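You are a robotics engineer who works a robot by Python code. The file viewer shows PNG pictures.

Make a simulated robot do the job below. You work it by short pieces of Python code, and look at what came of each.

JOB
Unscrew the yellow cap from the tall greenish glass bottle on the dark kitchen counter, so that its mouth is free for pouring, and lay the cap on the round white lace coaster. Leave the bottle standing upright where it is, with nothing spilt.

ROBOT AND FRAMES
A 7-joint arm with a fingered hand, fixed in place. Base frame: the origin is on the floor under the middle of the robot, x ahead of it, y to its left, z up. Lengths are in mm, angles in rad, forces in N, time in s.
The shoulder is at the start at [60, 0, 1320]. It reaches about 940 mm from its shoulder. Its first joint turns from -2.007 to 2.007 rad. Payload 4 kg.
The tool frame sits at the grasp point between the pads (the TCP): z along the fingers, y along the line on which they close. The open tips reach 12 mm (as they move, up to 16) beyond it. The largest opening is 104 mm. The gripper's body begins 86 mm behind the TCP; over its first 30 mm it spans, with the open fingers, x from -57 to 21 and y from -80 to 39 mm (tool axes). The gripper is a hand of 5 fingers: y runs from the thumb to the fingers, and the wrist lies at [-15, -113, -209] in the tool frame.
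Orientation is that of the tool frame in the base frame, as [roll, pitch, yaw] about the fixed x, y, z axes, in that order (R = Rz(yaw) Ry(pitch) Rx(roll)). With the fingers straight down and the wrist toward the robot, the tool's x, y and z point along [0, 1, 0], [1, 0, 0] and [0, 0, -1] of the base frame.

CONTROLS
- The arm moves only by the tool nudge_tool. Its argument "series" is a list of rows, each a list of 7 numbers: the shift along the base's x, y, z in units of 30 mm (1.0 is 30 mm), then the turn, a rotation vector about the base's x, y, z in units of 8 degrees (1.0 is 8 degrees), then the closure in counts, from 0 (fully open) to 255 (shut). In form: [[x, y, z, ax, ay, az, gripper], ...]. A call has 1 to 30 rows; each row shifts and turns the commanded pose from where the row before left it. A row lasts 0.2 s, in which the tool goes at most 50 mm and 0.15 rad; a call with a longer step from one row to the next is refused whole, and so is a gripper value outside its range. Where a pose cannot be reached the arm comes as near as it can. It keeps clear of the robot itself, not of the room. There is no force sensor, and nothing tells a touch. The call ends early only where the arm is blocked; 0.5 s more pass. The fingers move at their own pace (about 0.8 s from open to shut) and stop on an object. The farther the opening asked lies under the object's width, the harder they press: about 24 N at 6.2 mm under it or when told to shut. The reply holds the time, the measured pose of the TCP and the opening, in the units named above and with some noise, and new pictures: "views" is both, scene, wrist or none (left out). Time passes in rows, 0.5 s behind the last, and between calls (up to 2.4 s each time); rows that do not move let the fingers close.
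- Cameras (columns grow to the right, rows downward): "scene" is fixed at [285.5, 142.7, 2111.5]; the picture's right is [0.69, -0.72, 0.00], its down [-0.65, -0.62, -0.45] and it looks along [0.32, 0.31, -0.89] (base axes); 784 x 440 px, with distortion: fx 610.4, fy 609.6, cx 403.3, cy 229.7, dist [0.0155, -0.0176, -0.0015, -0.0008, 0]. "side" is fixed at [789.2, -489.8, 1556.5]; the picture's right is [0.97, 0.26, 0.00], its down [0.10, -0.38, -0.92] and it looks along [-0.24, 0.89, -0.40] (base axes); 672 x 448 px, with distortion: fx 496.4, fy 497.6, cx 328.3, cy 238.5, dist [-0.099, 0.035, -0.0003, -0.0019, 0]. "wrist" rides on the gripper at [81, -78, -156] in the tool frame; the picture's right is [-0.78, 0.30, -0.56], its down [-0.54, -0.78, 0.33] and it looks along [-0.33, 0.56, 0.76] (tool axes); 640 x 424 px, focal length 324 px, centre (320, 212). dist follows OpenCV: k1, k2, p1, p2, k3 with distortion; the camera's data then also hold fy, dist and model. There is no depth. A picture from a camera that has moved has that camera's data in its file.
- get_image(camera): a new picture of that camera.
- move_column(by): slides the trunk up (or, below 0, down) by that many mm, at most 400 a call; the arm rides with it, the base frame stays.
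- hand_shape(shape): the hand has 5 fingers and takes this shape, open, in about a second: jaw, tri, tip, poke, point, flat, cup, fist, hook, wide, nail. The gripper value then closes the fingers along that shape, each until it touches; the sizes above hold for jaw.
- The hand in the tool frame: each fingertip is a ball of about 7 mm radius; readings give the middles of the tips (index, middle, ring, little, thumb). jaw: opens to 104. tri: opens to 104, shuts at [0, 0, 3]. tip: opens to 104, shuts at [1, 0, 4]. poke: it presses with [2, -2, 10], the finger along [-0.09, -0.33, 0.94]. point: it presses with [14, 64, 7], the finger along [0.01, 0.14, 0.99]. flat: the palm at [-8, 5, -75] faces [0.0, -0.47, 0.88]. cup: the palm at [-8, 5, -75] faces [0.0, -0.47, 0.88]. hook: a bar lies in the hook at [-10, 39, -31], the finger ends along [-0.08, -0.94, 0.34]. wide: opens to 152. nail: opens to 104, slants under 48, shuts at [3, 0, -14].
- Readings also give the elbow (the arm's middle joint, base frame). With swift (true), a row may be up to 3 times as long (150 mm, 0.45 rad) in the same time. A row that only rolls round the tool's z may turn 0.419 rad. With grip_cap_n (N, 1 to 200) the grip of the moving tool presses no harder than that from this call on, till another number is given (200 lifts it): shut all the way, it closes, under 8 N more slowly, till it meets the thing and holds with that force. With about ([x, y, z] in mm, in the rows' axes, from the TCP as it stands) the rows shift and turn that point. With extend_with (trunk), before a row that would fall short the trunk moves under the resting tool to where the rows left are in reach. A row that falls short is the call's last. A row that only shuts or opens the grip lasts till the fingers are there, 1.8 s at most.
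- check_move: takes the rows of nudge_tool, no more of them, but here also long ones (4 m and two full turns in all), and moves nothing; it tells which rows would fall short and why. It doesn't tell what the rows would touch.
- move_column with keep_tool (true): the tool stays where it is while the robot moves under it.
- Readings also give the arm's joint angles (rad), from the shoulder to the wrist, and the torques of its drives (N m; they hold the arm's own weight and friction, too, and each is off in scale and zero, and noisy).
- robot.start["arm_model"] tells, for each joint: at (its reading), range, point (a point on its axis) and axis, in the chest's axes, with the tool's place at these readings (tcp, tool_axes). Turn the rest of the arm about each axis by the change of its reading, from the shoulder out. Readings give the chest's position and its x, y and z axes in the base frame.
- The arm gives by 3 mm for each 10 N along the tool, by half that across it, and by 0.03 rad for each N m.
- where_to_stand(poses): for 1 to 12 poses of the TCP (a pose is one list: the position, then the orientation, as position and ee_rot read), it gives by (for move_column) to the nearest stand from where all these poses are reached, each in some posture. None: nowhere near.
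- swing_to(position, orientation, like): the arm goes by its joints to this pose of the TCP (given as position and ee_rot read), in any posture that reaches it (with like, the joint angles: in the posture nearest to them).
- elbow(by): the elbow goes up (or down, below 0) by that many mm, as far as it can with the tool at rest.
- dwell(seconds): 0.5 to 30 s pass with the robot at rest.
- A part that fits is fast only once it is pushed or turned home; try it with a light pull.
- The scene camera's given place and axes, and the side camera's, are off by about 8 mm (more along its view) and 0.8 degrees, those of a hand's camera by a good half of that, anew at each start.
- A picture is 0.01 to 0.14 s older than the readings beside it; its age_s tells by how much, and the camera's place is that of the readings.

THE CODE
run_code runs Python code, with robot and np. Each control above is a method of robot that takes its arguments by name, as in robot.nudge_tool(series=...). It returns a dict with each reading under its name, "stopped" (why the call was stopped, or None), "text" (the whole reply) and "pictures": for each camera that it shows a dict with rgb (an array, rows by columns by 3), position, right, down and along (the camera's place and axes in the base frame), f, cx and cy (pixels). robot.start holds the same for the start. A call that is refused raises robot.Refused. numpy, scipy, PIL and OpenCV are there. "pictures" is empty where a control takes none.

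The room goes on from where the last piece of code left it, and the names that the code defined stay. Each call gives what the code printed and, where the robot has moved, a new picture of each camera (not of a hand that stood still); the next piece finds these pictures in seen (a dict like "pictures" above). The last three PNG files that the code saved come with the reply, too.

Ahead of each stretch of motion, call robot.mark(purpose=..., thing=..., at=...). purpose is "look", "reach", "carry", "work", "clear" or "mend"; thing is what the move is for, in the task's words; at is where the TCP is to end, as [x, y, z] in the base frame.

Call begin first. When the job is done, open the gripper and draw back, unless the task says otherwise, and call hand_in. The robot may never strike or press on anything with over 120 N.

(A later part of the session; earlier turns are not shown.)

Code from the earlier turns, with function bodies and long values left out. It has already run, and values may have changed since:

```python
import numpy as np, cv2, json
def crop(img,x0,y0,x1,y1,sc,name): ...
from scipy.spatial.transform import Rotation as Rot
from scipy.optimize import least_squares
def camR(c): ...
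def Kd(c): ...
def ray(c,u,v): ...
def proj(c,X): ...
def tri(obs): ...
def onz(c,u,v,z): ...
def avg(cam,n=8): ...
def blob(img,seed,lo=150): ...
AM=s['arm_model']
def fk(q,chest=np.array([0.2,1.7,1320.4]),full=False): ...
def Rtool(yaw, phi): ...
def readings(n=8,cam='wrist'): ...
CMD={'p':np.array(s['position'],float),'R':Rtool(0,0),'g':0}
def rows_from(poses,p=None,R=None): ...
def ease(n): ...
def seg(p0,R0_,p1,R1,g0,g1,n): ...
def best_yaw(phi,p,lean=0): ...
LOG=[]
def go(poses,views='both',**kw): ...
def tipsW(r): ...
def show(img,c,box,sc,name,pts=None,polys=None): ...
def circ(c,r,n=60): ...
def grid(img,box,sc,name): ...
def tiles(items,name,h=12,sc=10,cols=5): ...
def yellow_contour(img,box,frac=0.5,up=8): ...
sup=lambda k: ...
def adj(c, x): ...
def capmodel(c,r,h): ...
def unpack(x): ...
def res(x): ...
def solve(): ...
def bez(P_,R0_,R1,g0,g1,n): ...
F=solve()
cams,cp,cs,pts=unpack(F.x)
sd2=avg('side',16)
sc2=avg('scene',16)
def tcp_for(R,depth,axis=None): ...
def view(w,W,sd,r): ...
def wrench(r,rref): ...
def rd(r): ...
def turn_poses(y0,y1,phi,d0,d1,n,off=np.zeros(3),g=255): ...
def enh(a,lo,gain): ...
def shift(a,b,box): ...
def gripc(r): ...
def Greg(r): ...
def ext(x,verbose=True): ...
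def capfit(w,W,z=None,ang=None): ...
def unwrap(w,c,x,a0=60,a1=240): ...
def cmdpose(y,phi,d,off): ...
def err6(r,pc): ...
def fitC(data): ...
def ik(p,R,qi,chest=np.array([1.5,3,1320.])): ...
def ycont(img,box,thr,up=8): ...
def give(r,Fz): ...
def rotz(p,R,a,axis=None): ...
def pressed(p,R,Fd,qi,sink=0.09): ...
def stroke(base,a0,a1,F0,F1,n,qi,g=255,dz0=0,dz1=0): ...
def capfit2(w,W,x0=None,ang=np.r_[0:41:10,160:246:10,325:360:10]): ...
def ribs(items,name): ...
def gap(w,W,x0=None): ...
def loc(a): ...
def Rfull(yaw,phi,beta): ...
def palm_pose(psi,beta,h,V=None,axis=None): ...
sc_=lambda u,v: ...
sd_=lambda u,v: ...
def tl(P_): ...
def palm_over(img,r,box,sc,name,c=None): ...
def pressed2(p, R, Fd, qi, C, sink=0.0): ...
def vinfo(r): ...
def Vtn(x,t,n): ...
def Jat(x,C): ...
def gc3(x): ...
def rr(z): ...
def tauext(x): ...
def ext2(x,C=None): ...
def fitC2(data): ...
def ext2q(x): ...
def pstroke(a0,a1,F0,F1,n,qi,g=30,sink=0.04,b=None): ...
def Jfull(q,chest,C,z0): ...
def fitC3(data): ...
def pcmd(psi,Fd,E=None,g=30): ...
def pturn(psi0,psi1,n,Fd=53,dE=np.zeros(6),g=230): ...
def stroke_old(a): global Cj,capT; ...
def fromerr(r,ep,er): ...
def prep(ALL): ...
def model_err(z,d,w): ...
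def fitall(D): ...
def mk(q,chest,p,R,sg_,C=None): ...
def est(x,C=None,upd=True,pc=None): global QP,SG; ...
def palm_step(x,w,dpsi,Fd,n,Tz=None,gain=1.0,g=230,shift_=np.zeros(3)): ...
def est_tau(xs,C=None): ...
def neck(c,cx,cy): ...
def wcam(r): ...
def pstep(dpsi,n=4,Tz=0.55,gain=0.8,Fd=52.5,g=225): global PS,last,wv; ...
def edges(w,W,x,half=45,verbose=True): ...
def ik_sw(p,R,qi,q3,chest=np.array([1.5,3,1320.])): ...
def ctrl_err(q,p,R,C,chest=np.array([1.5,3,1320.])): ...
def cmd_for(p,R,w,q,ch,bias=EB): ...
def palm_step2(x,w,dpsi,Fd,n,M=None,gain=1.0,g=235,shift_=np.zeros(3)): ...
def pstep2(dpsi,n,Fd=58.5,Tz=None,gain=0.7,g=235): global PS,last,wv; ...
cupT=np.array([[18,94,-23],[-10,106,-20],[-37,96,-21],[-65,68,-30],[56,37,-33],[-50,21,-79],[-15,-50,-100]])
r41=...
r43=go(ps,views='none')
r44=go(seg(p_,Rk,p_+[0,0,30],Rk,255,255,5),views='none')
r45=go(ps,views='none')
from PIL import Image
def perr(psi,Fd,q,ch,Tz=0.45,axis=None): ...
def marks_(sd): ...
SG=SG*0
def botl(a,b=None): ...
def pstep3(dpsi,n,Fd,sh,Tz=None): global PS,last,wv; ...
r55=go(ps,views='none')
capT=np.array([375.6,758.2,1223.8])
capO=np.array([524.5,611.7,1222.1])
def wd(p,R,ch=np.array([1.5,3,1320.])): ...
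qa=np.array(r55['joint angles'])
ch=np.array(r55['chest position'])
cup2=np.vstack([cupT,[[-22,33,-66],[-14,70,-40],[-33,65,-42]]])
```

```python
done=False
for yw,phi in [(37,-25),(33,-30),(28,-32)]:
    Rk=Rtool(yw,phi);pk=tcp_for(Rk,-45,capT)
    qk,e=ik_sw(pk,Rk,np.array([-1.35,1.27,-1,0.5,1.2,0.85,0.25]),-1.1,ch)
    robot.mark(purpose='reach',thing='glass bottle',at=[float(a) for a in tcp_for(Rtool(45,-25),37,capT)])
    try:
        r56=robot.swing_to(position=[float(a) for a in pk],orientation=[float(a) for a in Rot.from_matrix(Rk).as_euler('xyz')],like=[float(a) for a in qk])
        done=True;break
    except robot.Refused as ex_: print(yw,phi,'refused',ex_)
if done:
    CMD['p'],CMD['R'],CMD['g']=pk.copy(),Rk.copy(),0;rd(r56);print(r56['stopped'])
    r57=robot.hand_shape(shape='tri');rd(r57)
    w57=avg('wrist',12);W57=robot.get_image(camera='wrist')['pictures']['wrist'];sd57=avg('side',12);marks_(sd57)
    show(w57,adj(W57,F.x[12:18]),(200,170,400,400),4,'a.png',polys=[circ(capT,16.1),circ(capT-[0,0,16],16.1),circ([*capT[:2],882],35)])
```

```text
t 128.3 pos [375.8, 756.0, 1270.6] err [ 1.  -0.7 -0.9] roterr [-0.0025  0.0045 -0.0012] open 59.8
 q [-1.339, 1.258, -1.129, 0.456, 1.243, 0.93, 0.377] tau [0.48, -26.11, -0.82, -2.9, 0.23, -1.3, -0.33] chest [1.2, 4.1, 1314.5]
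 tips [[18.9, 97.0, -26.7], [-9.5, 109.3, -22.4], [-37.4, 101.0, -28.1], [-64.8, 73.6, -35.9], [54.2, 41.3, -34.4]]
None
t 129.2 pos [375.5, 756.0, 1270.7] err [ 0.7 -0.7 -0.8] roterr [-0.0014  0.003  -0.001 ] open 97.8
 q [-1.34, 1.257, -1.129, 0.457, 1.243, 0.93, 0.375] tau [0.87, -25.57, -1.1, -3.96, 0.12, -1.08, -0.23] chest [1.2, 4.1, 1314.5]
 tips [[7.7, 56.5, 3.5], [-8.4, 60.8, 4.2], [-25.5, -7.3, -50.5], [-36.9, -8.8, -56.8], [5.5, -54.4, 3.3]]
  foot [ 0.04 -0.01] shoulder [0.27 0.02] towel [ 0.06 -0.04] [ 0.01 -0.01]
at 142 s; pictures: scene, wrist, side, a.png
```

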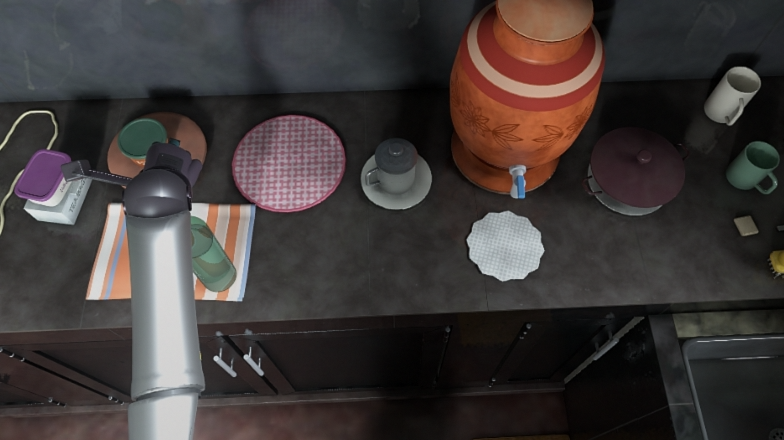

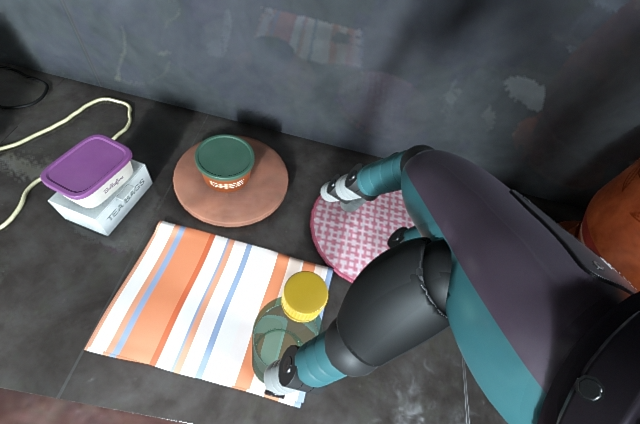

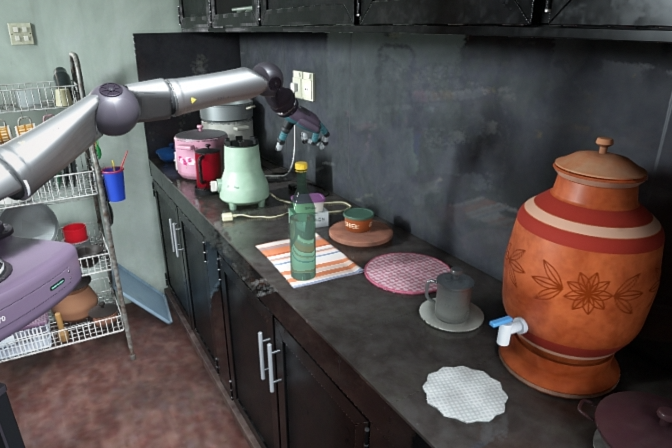

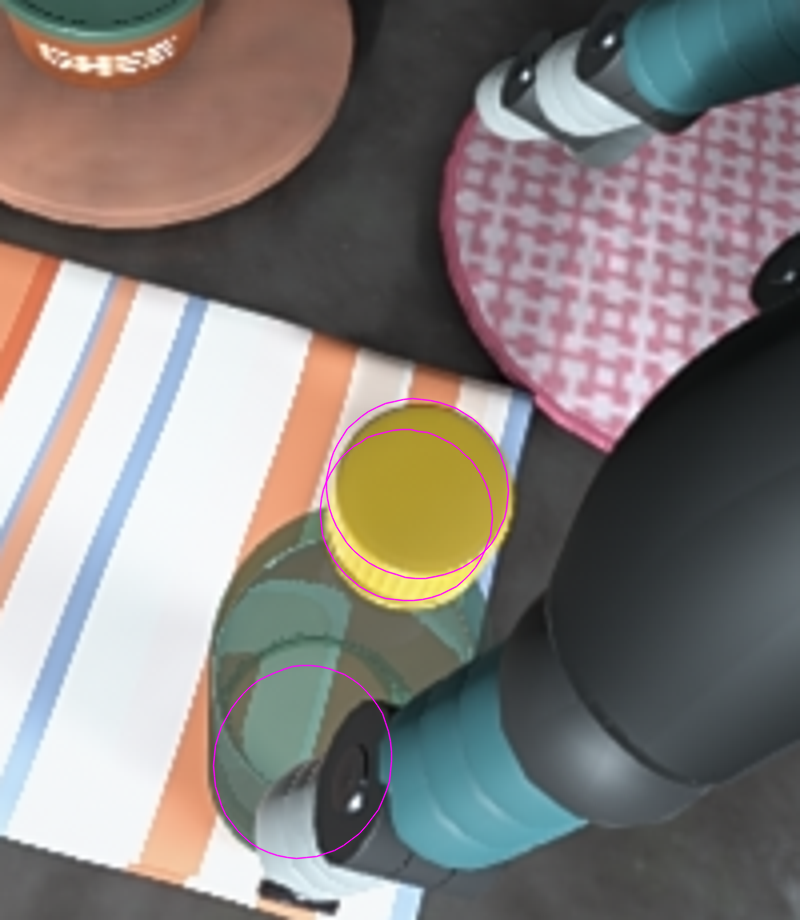

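```python
k_=ycont(w57,(277,266,333,324),28);cW=adj(W57,F.x[12:18])
fit=least_squares(lambda x:sup(proj(cW,capmodel([*x,1223.8],16.1,22)))-sup(k_),capT[:2]);print(fit.x,np.abs(fit.fun).max())
if np.linalg.norm(fit.x-capT[:2])<3: capT=np.array([*(0.6*fit.x+0.4*capT[:2]),1223.5])
print(capT)
Rk=Rtool(45,-25);pgk=tcp_for(Rk,37)+[-0.7,0.5,0.5]
ps=seg(CMD['p'],CMD['R'],pgk,Rk,0,105,6)+[(pgk,Rk,150),(pgk,Rk,178),(pgk,Rk,195),(pgk,Rk,255),(pgk,Rk,255)]
ck=robot.check_move(series=rows_from(ps))['text'];print(ck[:200])
assert ck.startswith('every row')
r58=go(ps,views='none');gripc(r58);SG=SG*0;QP=np.array(r57['joint angles']);wv=est(r58,C=capT-[0,0,37])
w58=avg('wrist',8);W58=robot.get_image(camera='wrist')['pictures']['wrist'];sd58=avg('side',12);marks_(sd58)
show(w58,adj(W58,F.x[12:18]),(170,190,390,380),5,'a.png',pts=tipsW(r58)[[0,1,4]],polys=[circ(capT,16.1),circ(capT-[0,0,16],16.1),circ([*capT[:2],882],35)])
gripc(r43);print(r43['fingertips'],r44['fingertips'],r45['fingertips'])
```

```text
[374.71754772 760.68949483] 11.658288112644982
[ 375.07052863  759.6936969  1223.5       ]
every row is in reach
fingertips at the last pose, as now bent (base frame): [[407.0, 804.0, 1189.0], [419.0, 796.0, 1183.0], [401.0, 720.0, 1229.0], [409.0, 712.0, 1230.0], [332.0, 717.0, 1189.0]]
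stopped None t 148.0 pos [373.0, 758.5, 1189.5] err [-0.8 -0.1 -0.2] roterr [-0.0027 -0.002  -0.0009] open 22.8
 q [-1.314, 1.335, -0.976, 0.51, 1.311, 0.822, 0.103] tau [1.16, -25.8, -0.54, -4.25, 0.35, -0.81, -0.22] chest [1.4, 4.2, 1314.5] elbow [147.7, 330.2, 1397.1]
 tips [[7.8, 15.8, 2.6], [-9.2, 19.2, 2.3], [-25.2, -6.0, -64.0], [-36.6, -6.8, -69.3], [1.1, -13.7, 1.2]]
  grip centre [377.  758.5] rad 17.0 angles [  85.1   29.4 -149.7] depths [33.1 40.  34.6]
   wrench on cap [-0.19 -1.14 -0.07  0.09  0.05  0.04]
  foot [0.02 0.01] shoulder [ 0.74 -0.01] towel [-0.11  0.01] [ 0.   -0.01]
  grip centre [534.1 612.9] rad 17.0 angles [  50.2   -9.  -162.6] depths [36.5 42.9 38.4]
[[8.4, 15.5, 4.6], [-9.5, 16.3, 3.3], [-24.6, -7.5, -62.8], [-36.3, -7.4, -68.6], [-0.5, -15.9, 2.5]] [[8.4, 15.5, 4.6], [-9.4, 18.3, 3.9], [-25.3, -4.0, -66.0], [-36.9, -6.2, -69.9], [-1.2, -16.0, 1.5]] [[8.4, 15.5, 4.6], [-8.2, 16.6, 3.1], [-25.3, -4.0, -66.0], [-36.9, -6.2, -69.9], [-0.4, -15.5, 2.0]]
at 148 s; pictures: scene, wrist, side, a.png
```

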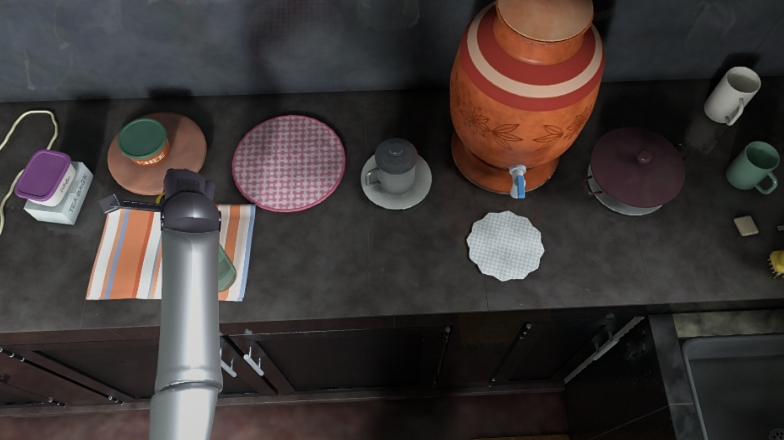

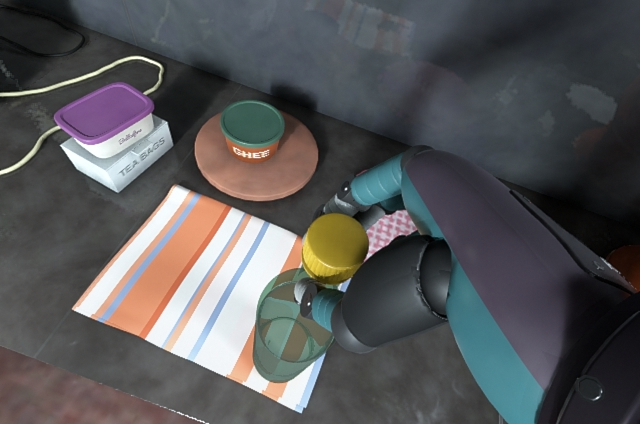

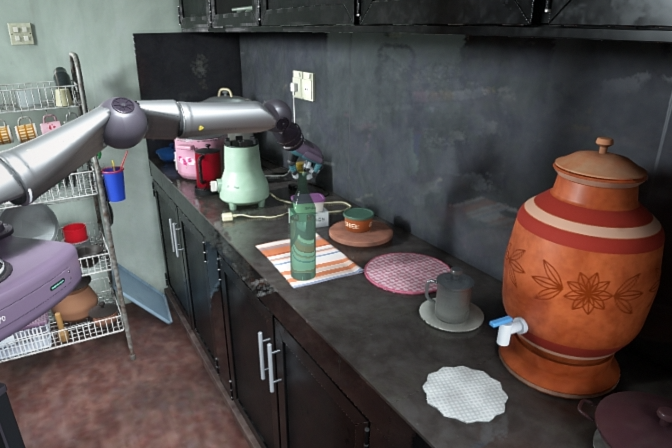

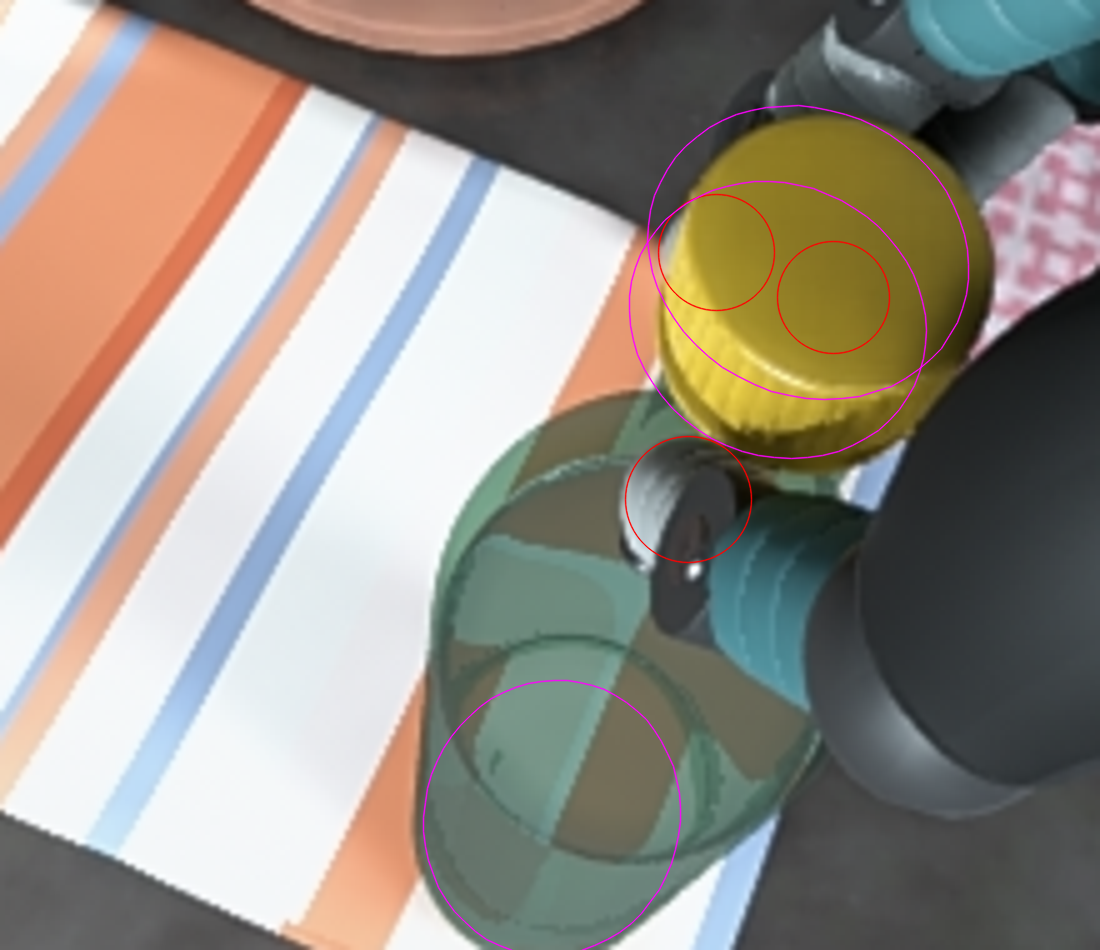

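```python
axG=np.array([377.0,758.5,1223.5])
p_=CMD['p'].copy();pk_rel=p_-axG
Rh_=Rtool(-29,-25);Zr=Rh_@Rk.T
pH=np.array([524.5,611.7,1221.7])+Zr@pk_rel
ps1=seg(p_,Rk,p_+[0,0,24],Rk,255,255,4)
def carry_path(a,Ra,b,Rb,n):
    rv=Rot.from_matrix(Rb@Ra.T).as_rotvec();out=[]
    for t in ease(n):
        pp=(1-t)**3*a+3*t*(1-t)**2*(a+(b-a)*[.25,.25,0]+[0,0,8])+3*t*t*(1-t)*(b+[0,0,22])+t**3*b
        out.append((pp,Rot.from_rotvec(rv*t).as_matrix()@Ra,255))
    return out
ps2=carry_path(p_+[0,0,24],Rk,pH+[0,0,8],Rh_,17)
ck=robot.check_move(series=rows_from(ps1+ps2))['text'];print(ck[:200]);assert ck.startswith('every row')
robot.mark(purpose='carry',thing='glass bottle',at=[float(a) for a in pH])
r59=go(ps1,views='none');gripc(r59)
if r59['stopped'] is None and 16<r59['opening']<25:
    r60=go(ps2,views='none');capT=np.array([524.5,611.7,1222.3]);gripc(r60);print(est_tau([r60],C=capT-[0,0,30])[0].round(1))
    w60=avg('wrist',8);W60=robot.get_image(camera='wrist')['pictures']['wrist'];sd60=avg('side',12);sc60=avg('scene',8)
    print('foot vs start',shift(sd2,sd60,(320,292,360,320)))
    show(sd60,cams['sd'],(295,150,385,335),6,'a.png',polys=[circ([*capT[:2],888],35.5),circ(capT+[0,0,8],16)])
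    show(sc60,cams['sc'],(220,190,340,320),7,'b.png',polys=[circ([*capT[:2],888],35.5)])
    show(w60,adj(W60,F.x[12:18]),(200,190,390,410),5,'c.png',polys=[circ(capT+[0,0,8],16.1),circ([*capT[:2],888],35.5)])
```

```text
every row is in reach
fingertips at the last pose, as now bent (base frame): [[542.0, 614.0, 1197.0], [537.0, 599.0, 1189.0], [494.0, 574.0, 1243.0], [487.0, 564.0, 1243.0], [512.0, 623.0, 1195.0]]
stopped None t 150.3 pos [373.5, 757.9, 1213.7] err [-0.3 -0.7  0. ] roterr [-0.0032  0.0014 -0.0007] open 20.2
 q [-1.319, 1.314, -1.047, 0.496, 1.353, 0.876, 0.126] tau [0.77, -35.84, -2.29, -7.06, 1.41, -2.28, 0.07] chest [1.4, 5.1, 1315.5] elbow [146.3, 329.3, 1405.2]
 tips [[9.0, 13.8, 3.0], [-8.6, 20.5, 4.4], [-26.1, -4.1, -65.8], [-37.6, -5.3, -70.8], [-0.3, -13.4, 1.0]]
  grip centre [378.8 757.2] rad 17.3 angles [  97.4   39.4 -149.9] depths [ 8.8 17.5 10.8]
stopped None t 154.5 pos [523.8, 615.0, 1196.0] err [0.  0.2 0.1] roterr [-0.0045  0.0008 -0.0013] open 19.5
 q [-1.422, 1.447, -1.546, 0.691, 0.932, 1.094, 1.494] tau [0.91, -32.04, -7.76, -0.44, -1.5, -2.23, -0.04] chest [2.9, 5.9, 1310.2] elbow [111.4, 344.5, 1354.7]
 tips [[8.6, 13.9, 2.8], [-7.8, 19.2, 3.0], [-26.1, -4.1, -65.8], [-37.6, -5.3, -70.8], [-0.2, -15.6, 1.8]]
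  grip centre [523.4 610.9] rad 17.7 angles [ 17.  -35.7 136.7] depths [25.2 32.3 28. ]
[ 1.   0.3 10.8  0.   0.   0.1]
foot vs start [ 2.97 -2.95]
at 155 s; pictures: scene, wrist, side, a.png, b.png, c.png
```

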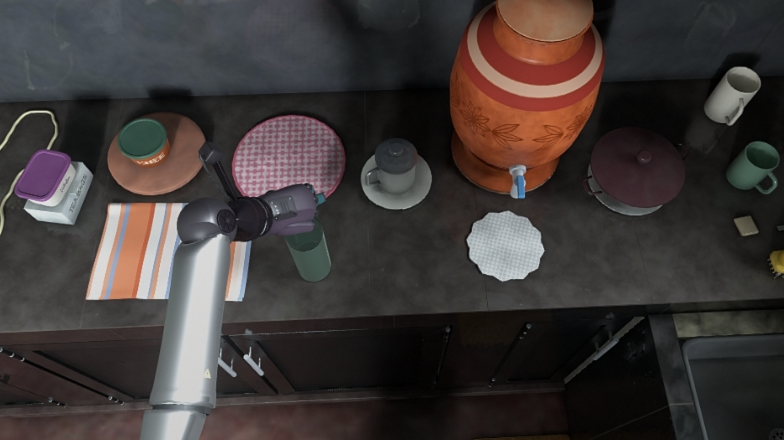

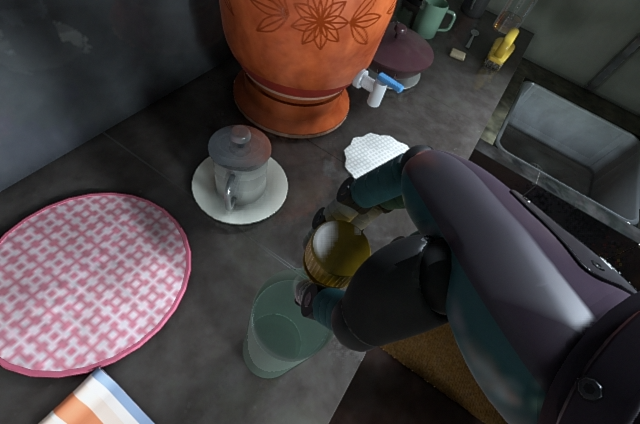

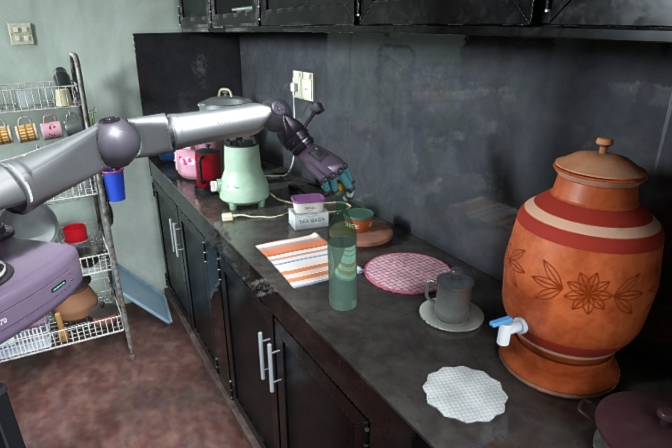

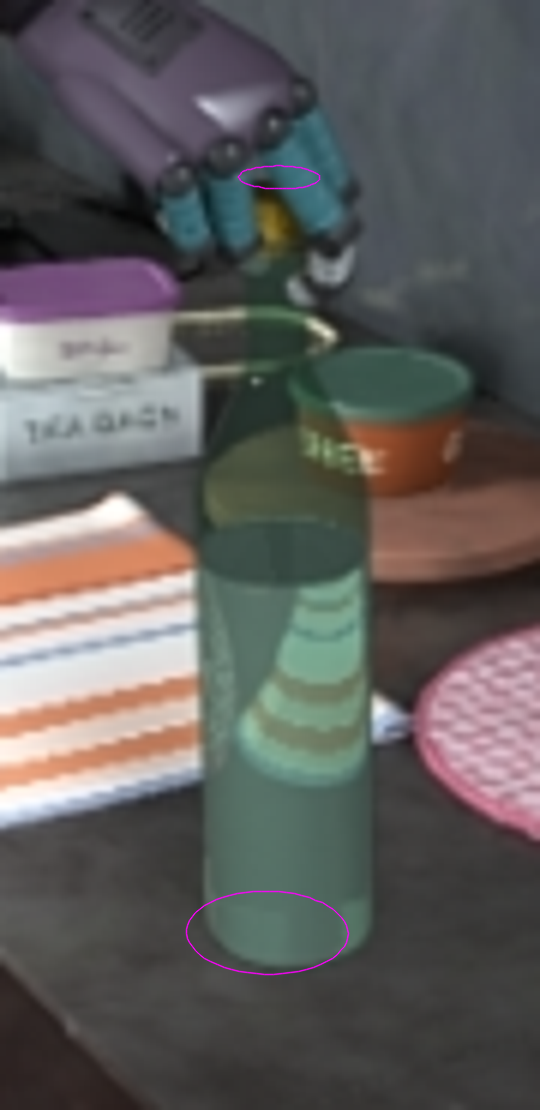

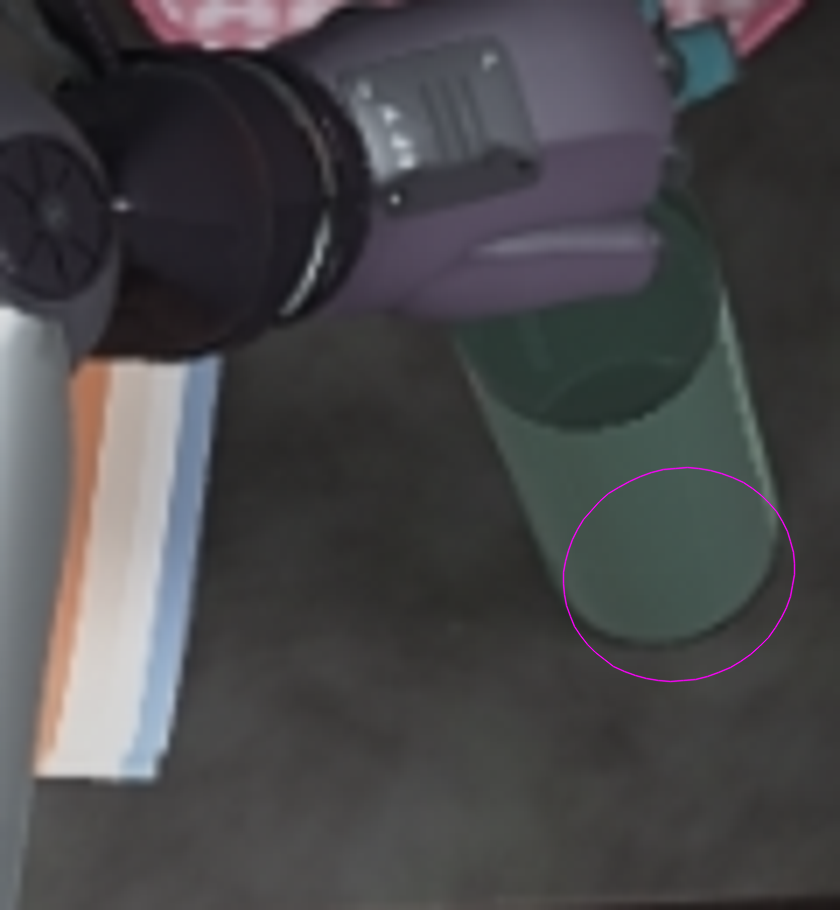

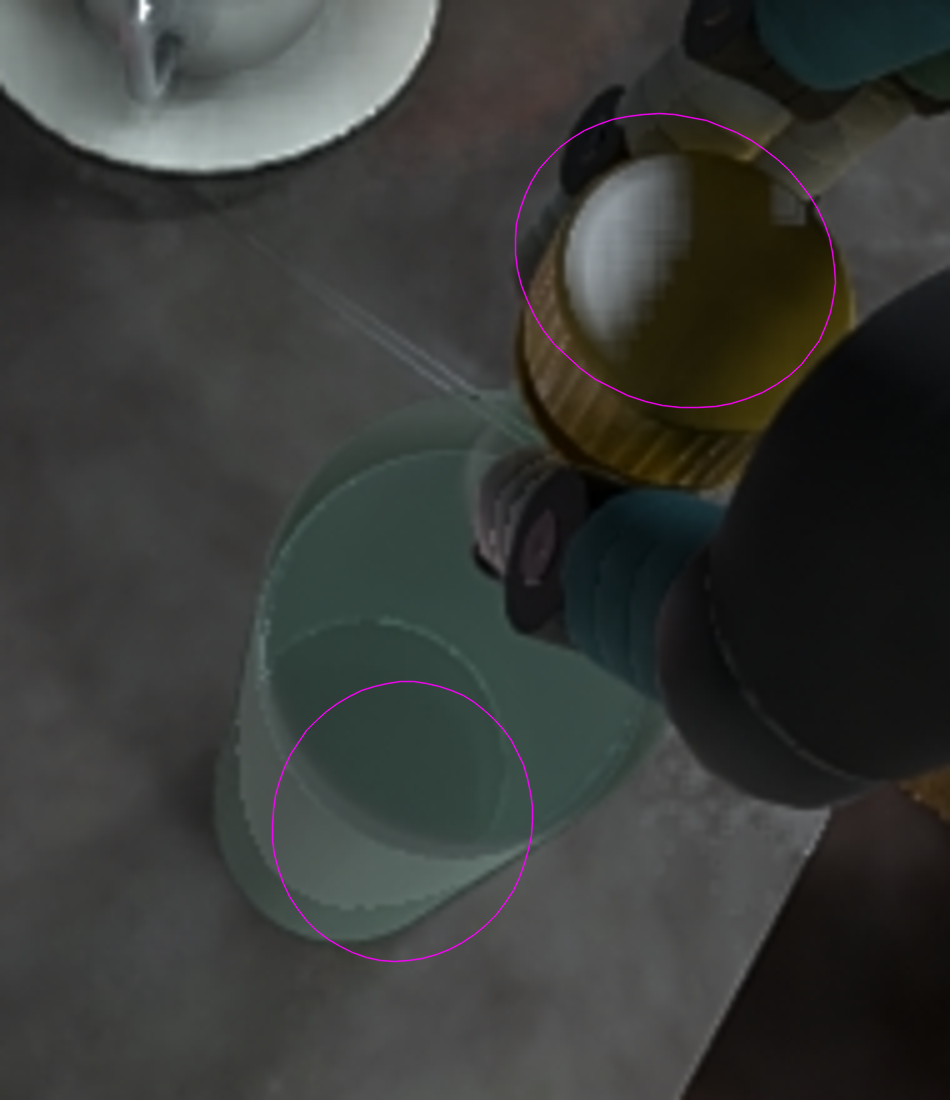

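```python
piv=np.array([523.4,610.9,1193.0]);om=np.array([-0.0435,0.0194,0]);p_,R_=CMD['p'].copy(),CMD['R'].copy();ps=[]
for t,dz in [(0.4,0),(0.8,-0.3),(1,-1.2),(1,-3),(1,-5)]:
    Q=Rot.from_rotvec(om*t).as_matrix();ps.append((piv+Q@(p_-piv)+np.array([-0.8,-2.5,0])*t+[0,0,dz],Q@R_,255))
r61=go(ps,views='none');gripc(r61);print(est_tau([r61],C=capT-[0,0,30])[0].round(1))
w61=avg('wrist',8);W61=robot.get_image(camera='wrist')['pictures']['wrist'];sd61=avg('side',12);sc61=avg('scene',8)
print('foot vs start',shift(sd2,sd61,(320,292,360,320)),shift(sd2,sd61,(322,205,345,236)))
show(sd61,cams['sd'],(295,150,385,335),6,'a.png',polys=[circ([*capT[:2],880],35.5),circ(capT,16)])
show(sc61,cams['sc'],(220,190,340,320),7,'b.png',polys=[circ([*capT[:2],880],35.5)])
show(w61,adj(W61,F.x[12:18]),(200,190,390,410),5,'c.png',polys=[circ(capT,16.1),circ([*capT[:2],880],35.5)])
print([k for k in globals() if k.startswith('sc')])
```

```text
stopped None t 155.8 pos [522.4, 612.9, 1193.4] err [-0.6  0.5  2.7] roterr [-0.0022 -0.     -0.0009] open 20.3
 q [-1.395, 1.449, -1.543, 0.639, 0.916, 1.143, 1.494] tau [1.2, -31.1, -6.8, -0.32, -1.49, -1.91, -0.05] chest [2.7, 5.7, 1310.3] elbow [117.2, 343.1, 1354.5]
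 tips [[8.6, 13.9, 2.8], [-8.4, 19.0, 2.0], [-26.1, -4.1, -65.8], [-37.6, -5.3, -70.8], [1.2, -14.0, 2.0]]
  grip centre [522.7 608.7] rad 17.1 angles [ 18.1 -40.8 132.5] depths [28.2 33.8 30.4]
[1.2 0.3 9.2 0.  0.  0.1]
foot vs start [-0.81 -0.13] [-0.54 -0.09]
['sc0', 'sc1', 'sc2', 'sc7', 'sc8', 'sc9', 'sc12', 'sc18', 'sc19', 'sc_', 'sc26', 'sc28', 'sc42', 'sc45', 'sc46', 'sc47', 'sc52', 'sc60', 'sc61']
at 156 s; pictures: scene, wrist, side, a.png, b.png, c.png
```

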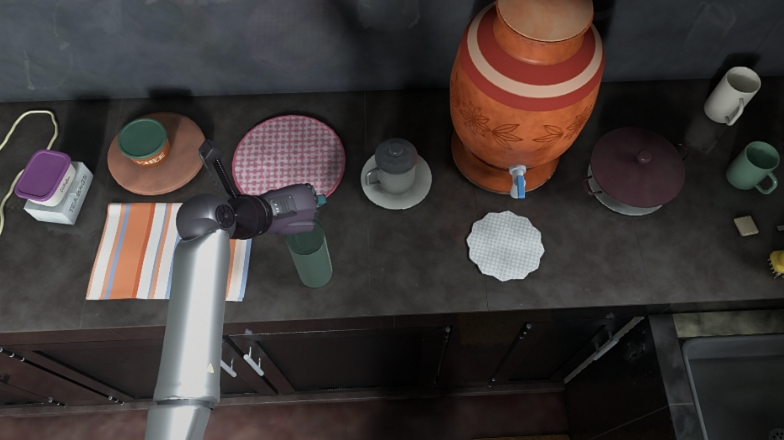

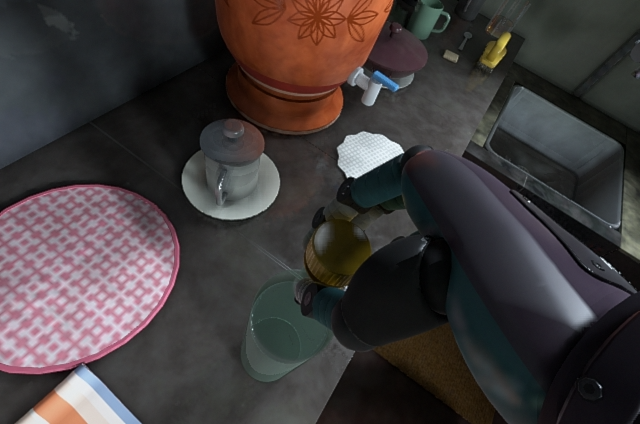

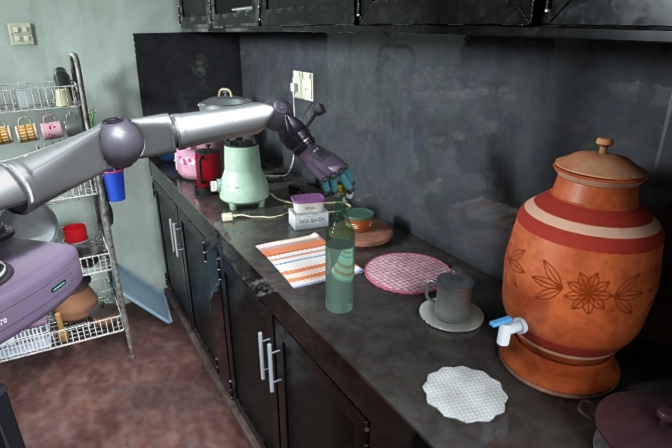

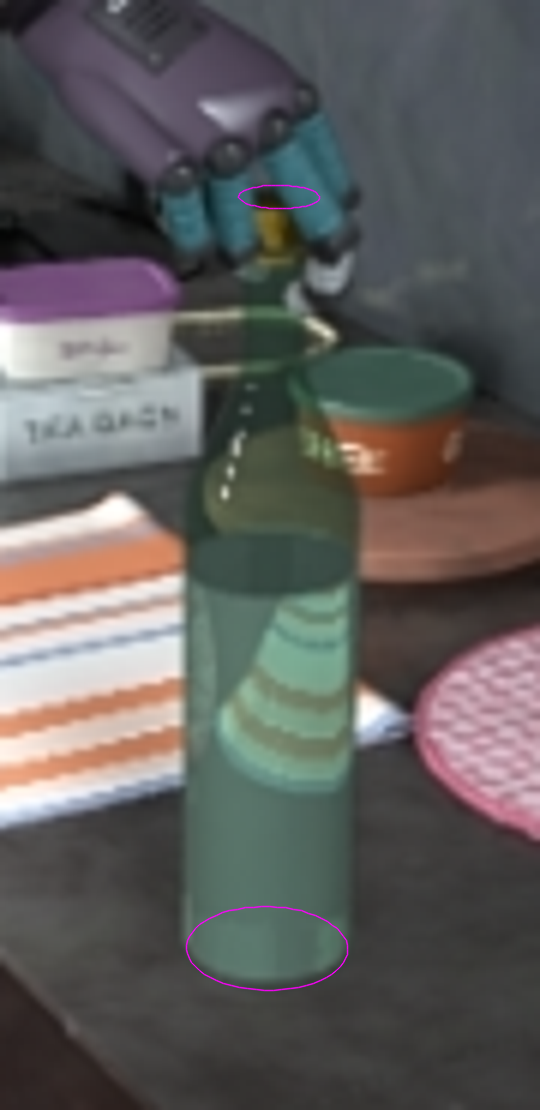

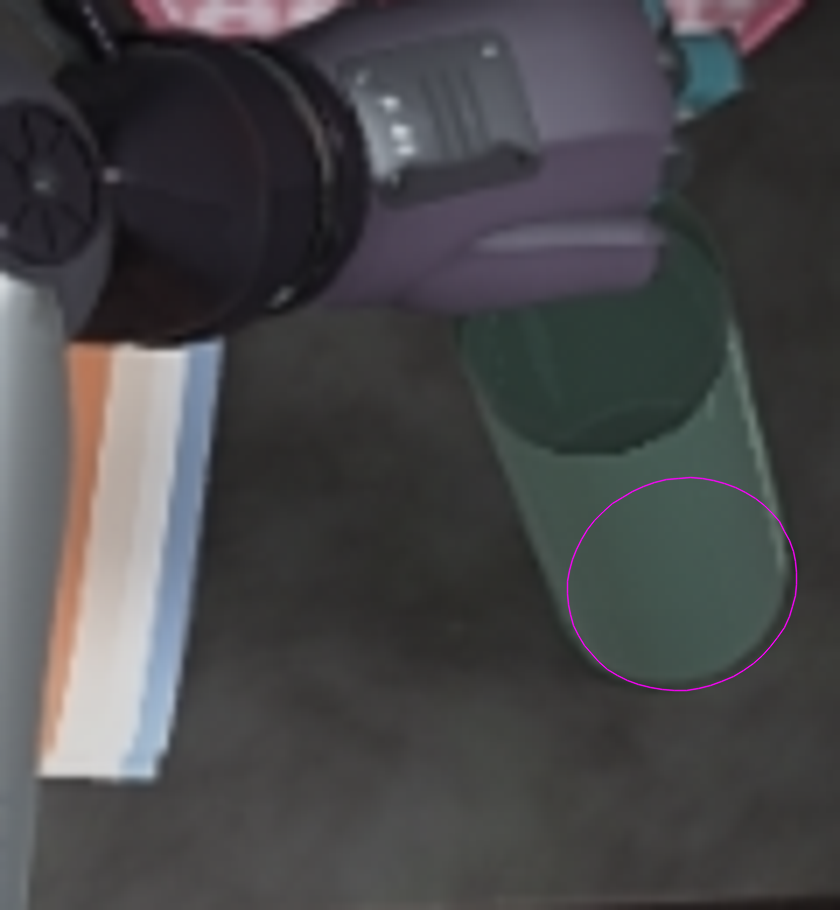

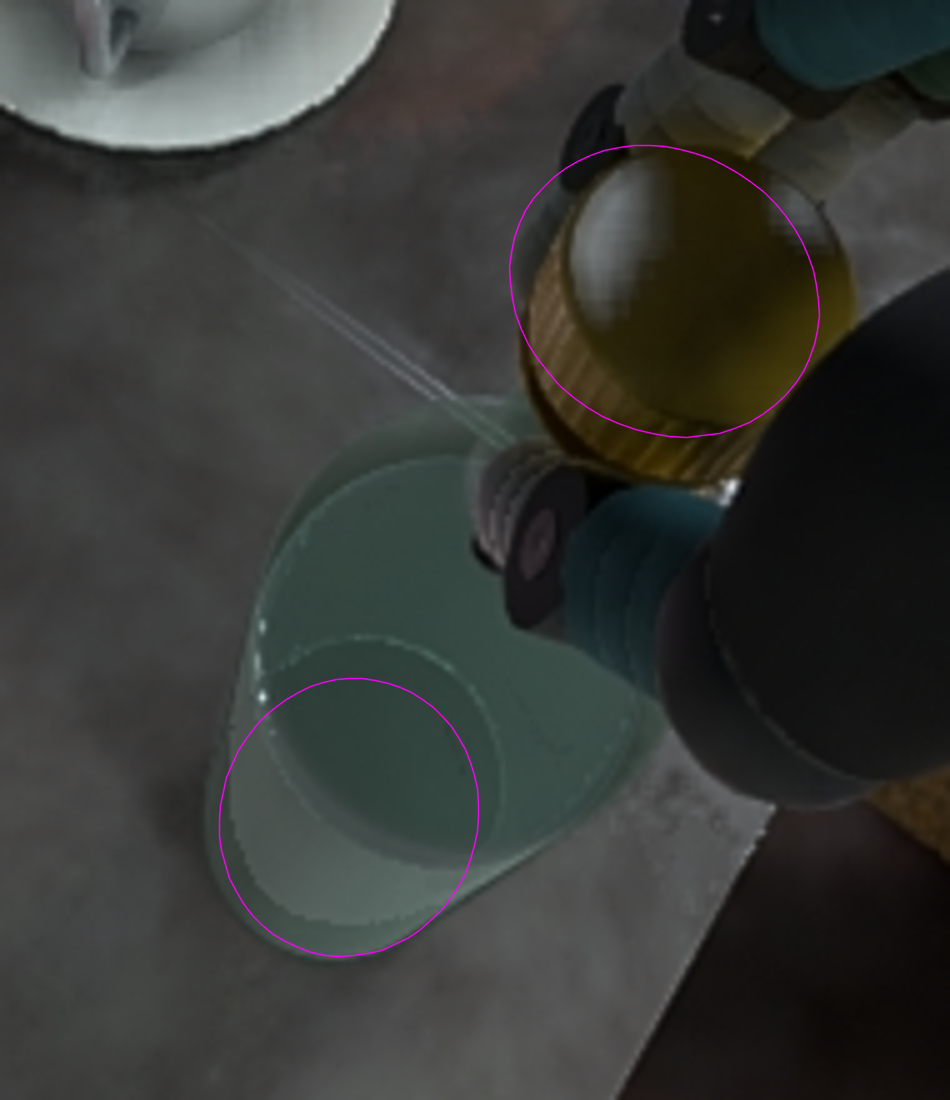

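```python
capT=np.array([523.0,612.6,1222.1])
p_,R_=CMD['p'].copy(),CMD['R'].copy()
pa_=p_+[0.2,2.0,-3];pb_=p_+[0.3,3.4,-5.5]
GC=np.array([-0.9,2,2.7]);Rc=Rtool(-30,-25);pc_=tcp_for(Rc,6.5)
ps=[(pa_,R_,255),(pb_,R_,255),(pb_+[0,0,2],R_,205),(pb_+[0,0,5],R_,180),(pb_+[0,0,6],R_,150),(pb_+[0,0,8],R_,118)]+seg(pb_+[0,0,8],R_,pc_,Rc,112,112,4)
ck=robot.check_move(series=rows_from(ps))['text'];print(ck[:100]);assert ck.startswith('every row')
r62=go(ps[:2],views='none');print(est_tau([r62],C=capT-[0,0,30])[0].round(1));gripc(r62)
robot.mark(purpose='reach',thing='yellow cap',at=[float(a) for a in pc_])
r63=go(ps[2:],views='none')
w63=avg('wrist',16);W63=robot.get_image(camera='wrist')['pictures']['wrist'];sd63=avg('side',16);sc63=avg('scene',10)
def marks_(sd):
    try: print('  foot',shift(sd2,sd,(320,292,360,320)),'shoulder',shift(sd2,sd,(322,205,345,236)))
    except Exception as ex_: print('  marks failed',str(ex_)[:60])
marks_(sd63);print('scene foot',shift(sc2,sc63,(296,262,338,294)))
gam=lambda w:(255*(w/255.)**0.55).astype(np.uint8)
show(gam(w63),adj(W63,F.x[12:18]),(220,190,390,400),5,'a.png',pts=tipsW(r63)[[0,1,4]],polys=[circ(capT,16.1),circ(capT-[0,0,16],16.1),circ([*capT[:2],880],35.5)])
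show(sd63,cams['sd'],(310,160,375,230),12,'b.png',polys=[circ(capT,16),circ(capT-[0,0,16],16)])
```

```text
every row is in reach
fingertips at the last pose, as now bent (base frame): [[537.0, 613.0, 1219.0]
stopped None t 156.6 pos [523.6, 614.4, 1191.1] err [ 0.3 -1.4  5.9] roterr [-0.0013 -0.0047  0.0006] open 20.1
 q [-1.384, 1.454, -1.543, 0.614, 0.911, 1.147, 1.51] tau [2.04, -23.06, -2.73, 0.26, -0.77, -0.39, -0.17] chest [0.6, 4.4, 1311.3] elbow [126.4, 341.6, 1352.1]
 tips [[8.6, 13.9, 2.8], [-8.4, 19.0, 2.0], [-26.1, -4.1, -65.8], [-37.6, -5.3, -70.8], [1.2, -14.0, 2.0]]
[ 0.9 -0.5 -2.2 -0.  -0.  -0.1]
  grip centre [523.9 610.2] rad 17.1 angles [ 18.3 -40.6 132.6] depths [30.2 35.9 32.5]
stopped None t 160.1 pos [521.9, 611.5, 1217.4] err [ 0.8 -1.8 -1. ] roterr [ 0.0001  0.0048 -0.0013] open 58.0
 q [-1.408, 1.412, -1.541, 0.66, 0.902, 1.136, 1.513] tau [0.51, -24.06, -3.4, -0.13, -0.68, -0.81, -0.22] chest [0.8, 4.3, 1311.1] elbow [114.4, 339.6, 1367.0]
 tips [[9.1, 35.9, 4.1], [-8.5, 36.9, 4.1], [-25.8, -6.8, -56.1], [-35.6, -8.9, -62.5], [0.4, -37.6, 2.8]]
  foot [-0.71 -0.13] shoulder [-0.59 -0.04]
scene foot [-0.84  0.46]
at 160 s; pictures: scene, wrist, side, a.png, b.png
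```

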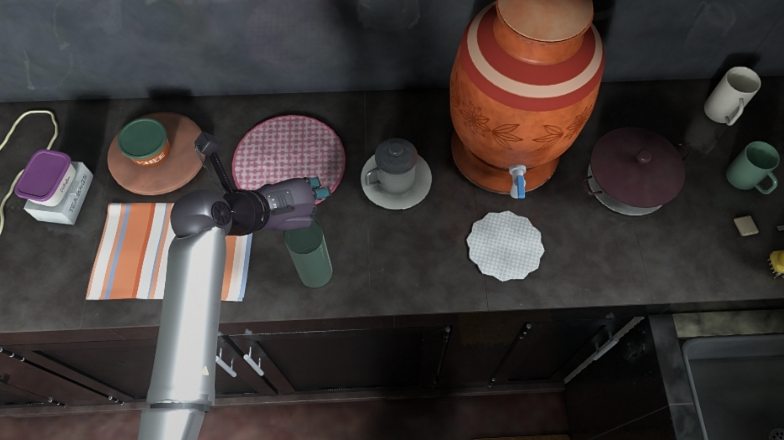

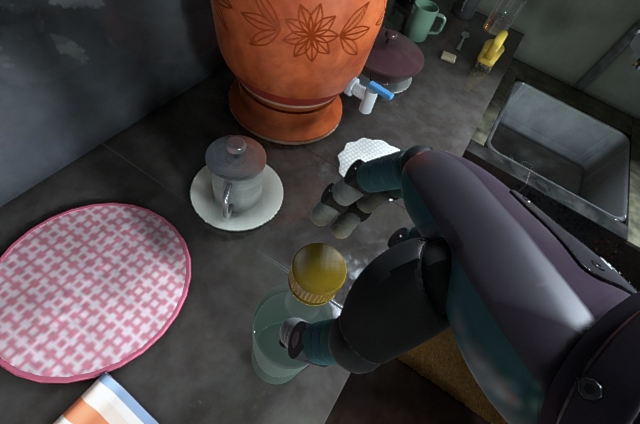

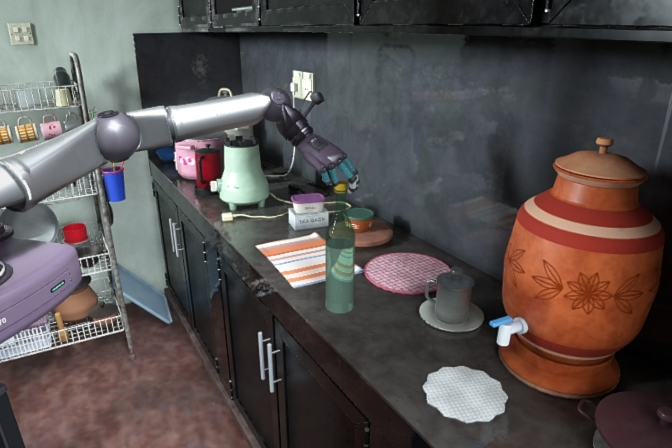

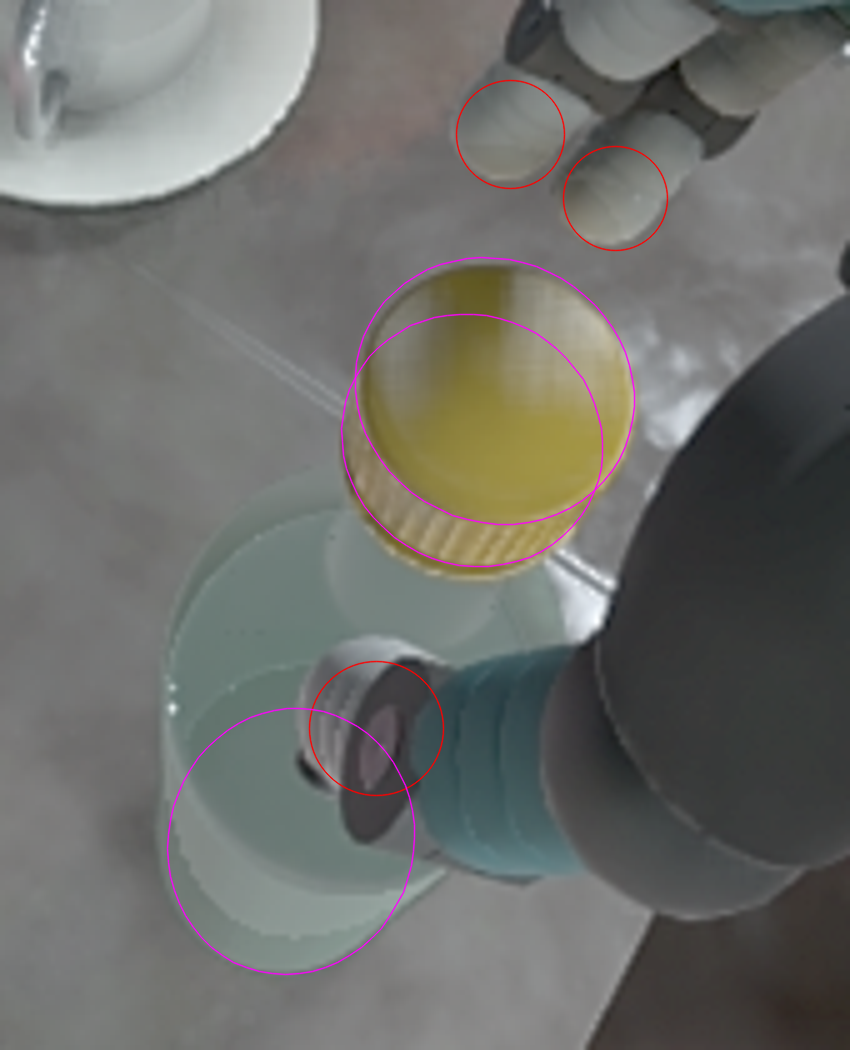

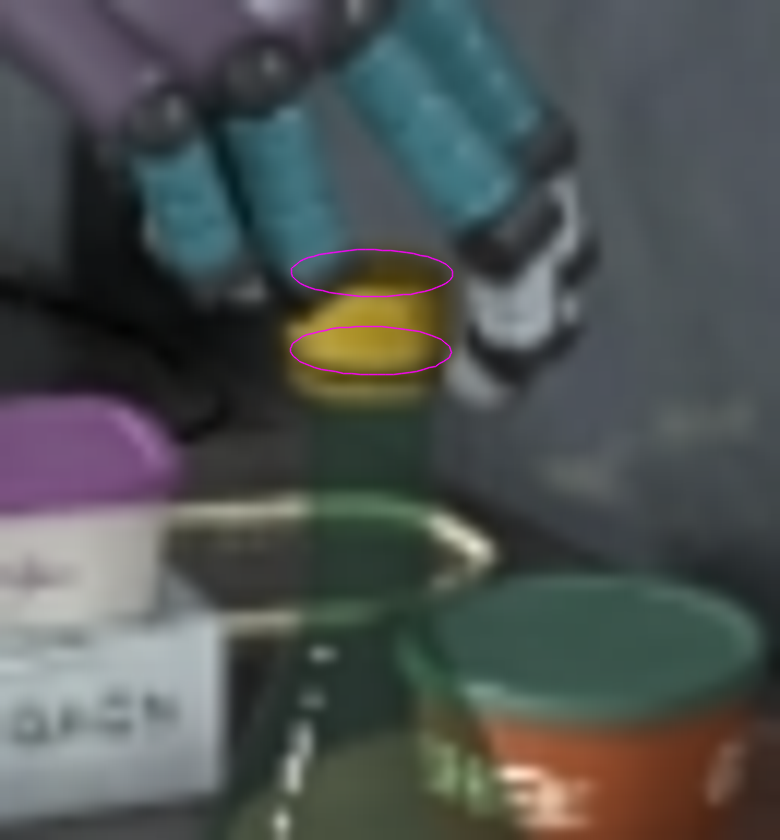

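```python
capT=np.array([522.8,612.2,1222.1])
def stroke_rows(y0,y1,d,Fd,x,rise=0.8,n=14,Fend=None,phi=-25):
    q=np.array(x['joint angles']);ch=np.array(x['chest position']);Z6=np.zeros(6)
    R_=Rtool(y0,phi);p_=tcp_for(R_,d)
    ps=[(p_,R_,150),(p_,R_,180),(p_,R_,255)]
    tt=np.cumsum(np.r_[0.4,0.75,np.ones(n-4),0.75,0.4]);tt/=tt[-1]
    for i,t in enumerate(tt):
        R_=Rtool(y0+(y1-y0)*t,phi);p_=tcp_for(R_,d-rise*t)
        f_=Fd*min(1,(i+1)/1.5)
        if Fend is not None and i>=n-2: f_=Fd+(Fend-Fd)*(i-n+3)/2
        pc,Rc,q=cmd_for(p_,R_,[0,0,-f_,0,0,0],q,ch,bias=Z6);ps.append((pc,Rc,255))
    return ps
ps=stroke_rows(-30,58,7,7,r63)
ck=robot.check_move(series=rows_from(ps))['text'];print(ck[:200]);assert ck.startswith('every row')
robot.mark(purpose='work',thing='yellow cap',at=[float(a) for a in tcp_for(Rtool(58,-25),7)])
r64=go(ps[:3],views='none');gripc(r64)
w64=avg('wrist',8);W64=robot.get_image(camera='wrist')['pictures']['wrist'];sd64=avg('side',10);marks_(sd64)
if r64['stopped'] is None and 21<r64['opening']<32:
    r65=go(ps[3:],views='none');gripc(r65);print(est_tau([r65])[0].round(1))
    w65=avg('wrist',12);W65=robot.get_image(camera='wrist')['pictures']['wrist'];sd65=avg('side',20);marks_(sd65)
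    Image.fromarray(np.hstack([np.array(Image.fromarray(gam(w[205:345,255:375])).resize((720,840),Image.BICUBIC)) for w in (w64,w65)])).save('a.png')
    Image.fromarray(np.hstack([np.array(Image.fromarray(s_[165:215,322:362]).resize((480,600),Image.BICUBIC)) for s_ in (sd2,sd63,sd65)])).save('b.png')
```

```text
every row is in reach
fingertips at the last pose, as now bent (base frame): [[533.0, 646.0, 1214.0], [546.0, 639.0, 1207.0], [558.0, 580.0, 1255.0], [567.0, 572.0, 1255.0], [501.0, 580.0, 1212.0]]
stopped None t 162.6 pos [520.5, 612.5, 1218.1] err [-0.4 -0.4  0.2] roterr [ 0.0009  0.0043 -0.0003] open 25.1
 q [-1.412, 1.412, -1.539, 0.665, 0.902, 1.136, 1.511] tau [1.41, -25.13, -4.0, -0.23, -0.88, -0.87, -0.14] chest [0.6, 4.5, 1311.1] elbow [114.5, 341.3, 1368.5]
 tips [[8.3, 18.4, 2.6], [-8.7, 19.7, 3.1], [-25.3, -7.2, -62.0], [-35.8, -7.2, -67.7], [-0.1, -18.8, 1.4]]
  grip centre [521.  611.6] rad 19.7 angles [ -2.5 -48.  147.1] depths [ 2.9 10.6  5.2]
  foot [-0.66 -0.16] shoulder [-0.49 -0.03]
stopped None t 166.1 pos [522.5, 610.8, 1217.1] err [0.3 0.1 2.6] roterr [-0.0025 -0.0009 -0.0013] open 24.6
 q [-0.951, 1.244, -0.801, 0.539, 1.426, 1.11, -0.476] tau [1.12, -21.32, 0.31, -4.36, 0.17, -0.55, -0.36] chest [1.8, 2.7, 1314.2] elbow [254.1, 265.7, 1426.1]
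 tips [[8.3, 18.4, 2.6], [-8.9, 19.1, 3.1], [-24.9, -4.7, -65.5], [-37.2, -5.0, -71.3], [0.5, -19.1, 1.9]]
  grip centre [522.7 611.4] rad 19.7 angles [  83.4   37.4 -125.3] depths [ 4.  11.7  6.4]
[ 0.8  1.1 -5.4 -0.  -0.  -0. ]
  foot [-0.7  -0.13] shoulder [-0.51 -0.1 ]
at 166 s; pictures: scene, wrist, side, a.png, b.png
```

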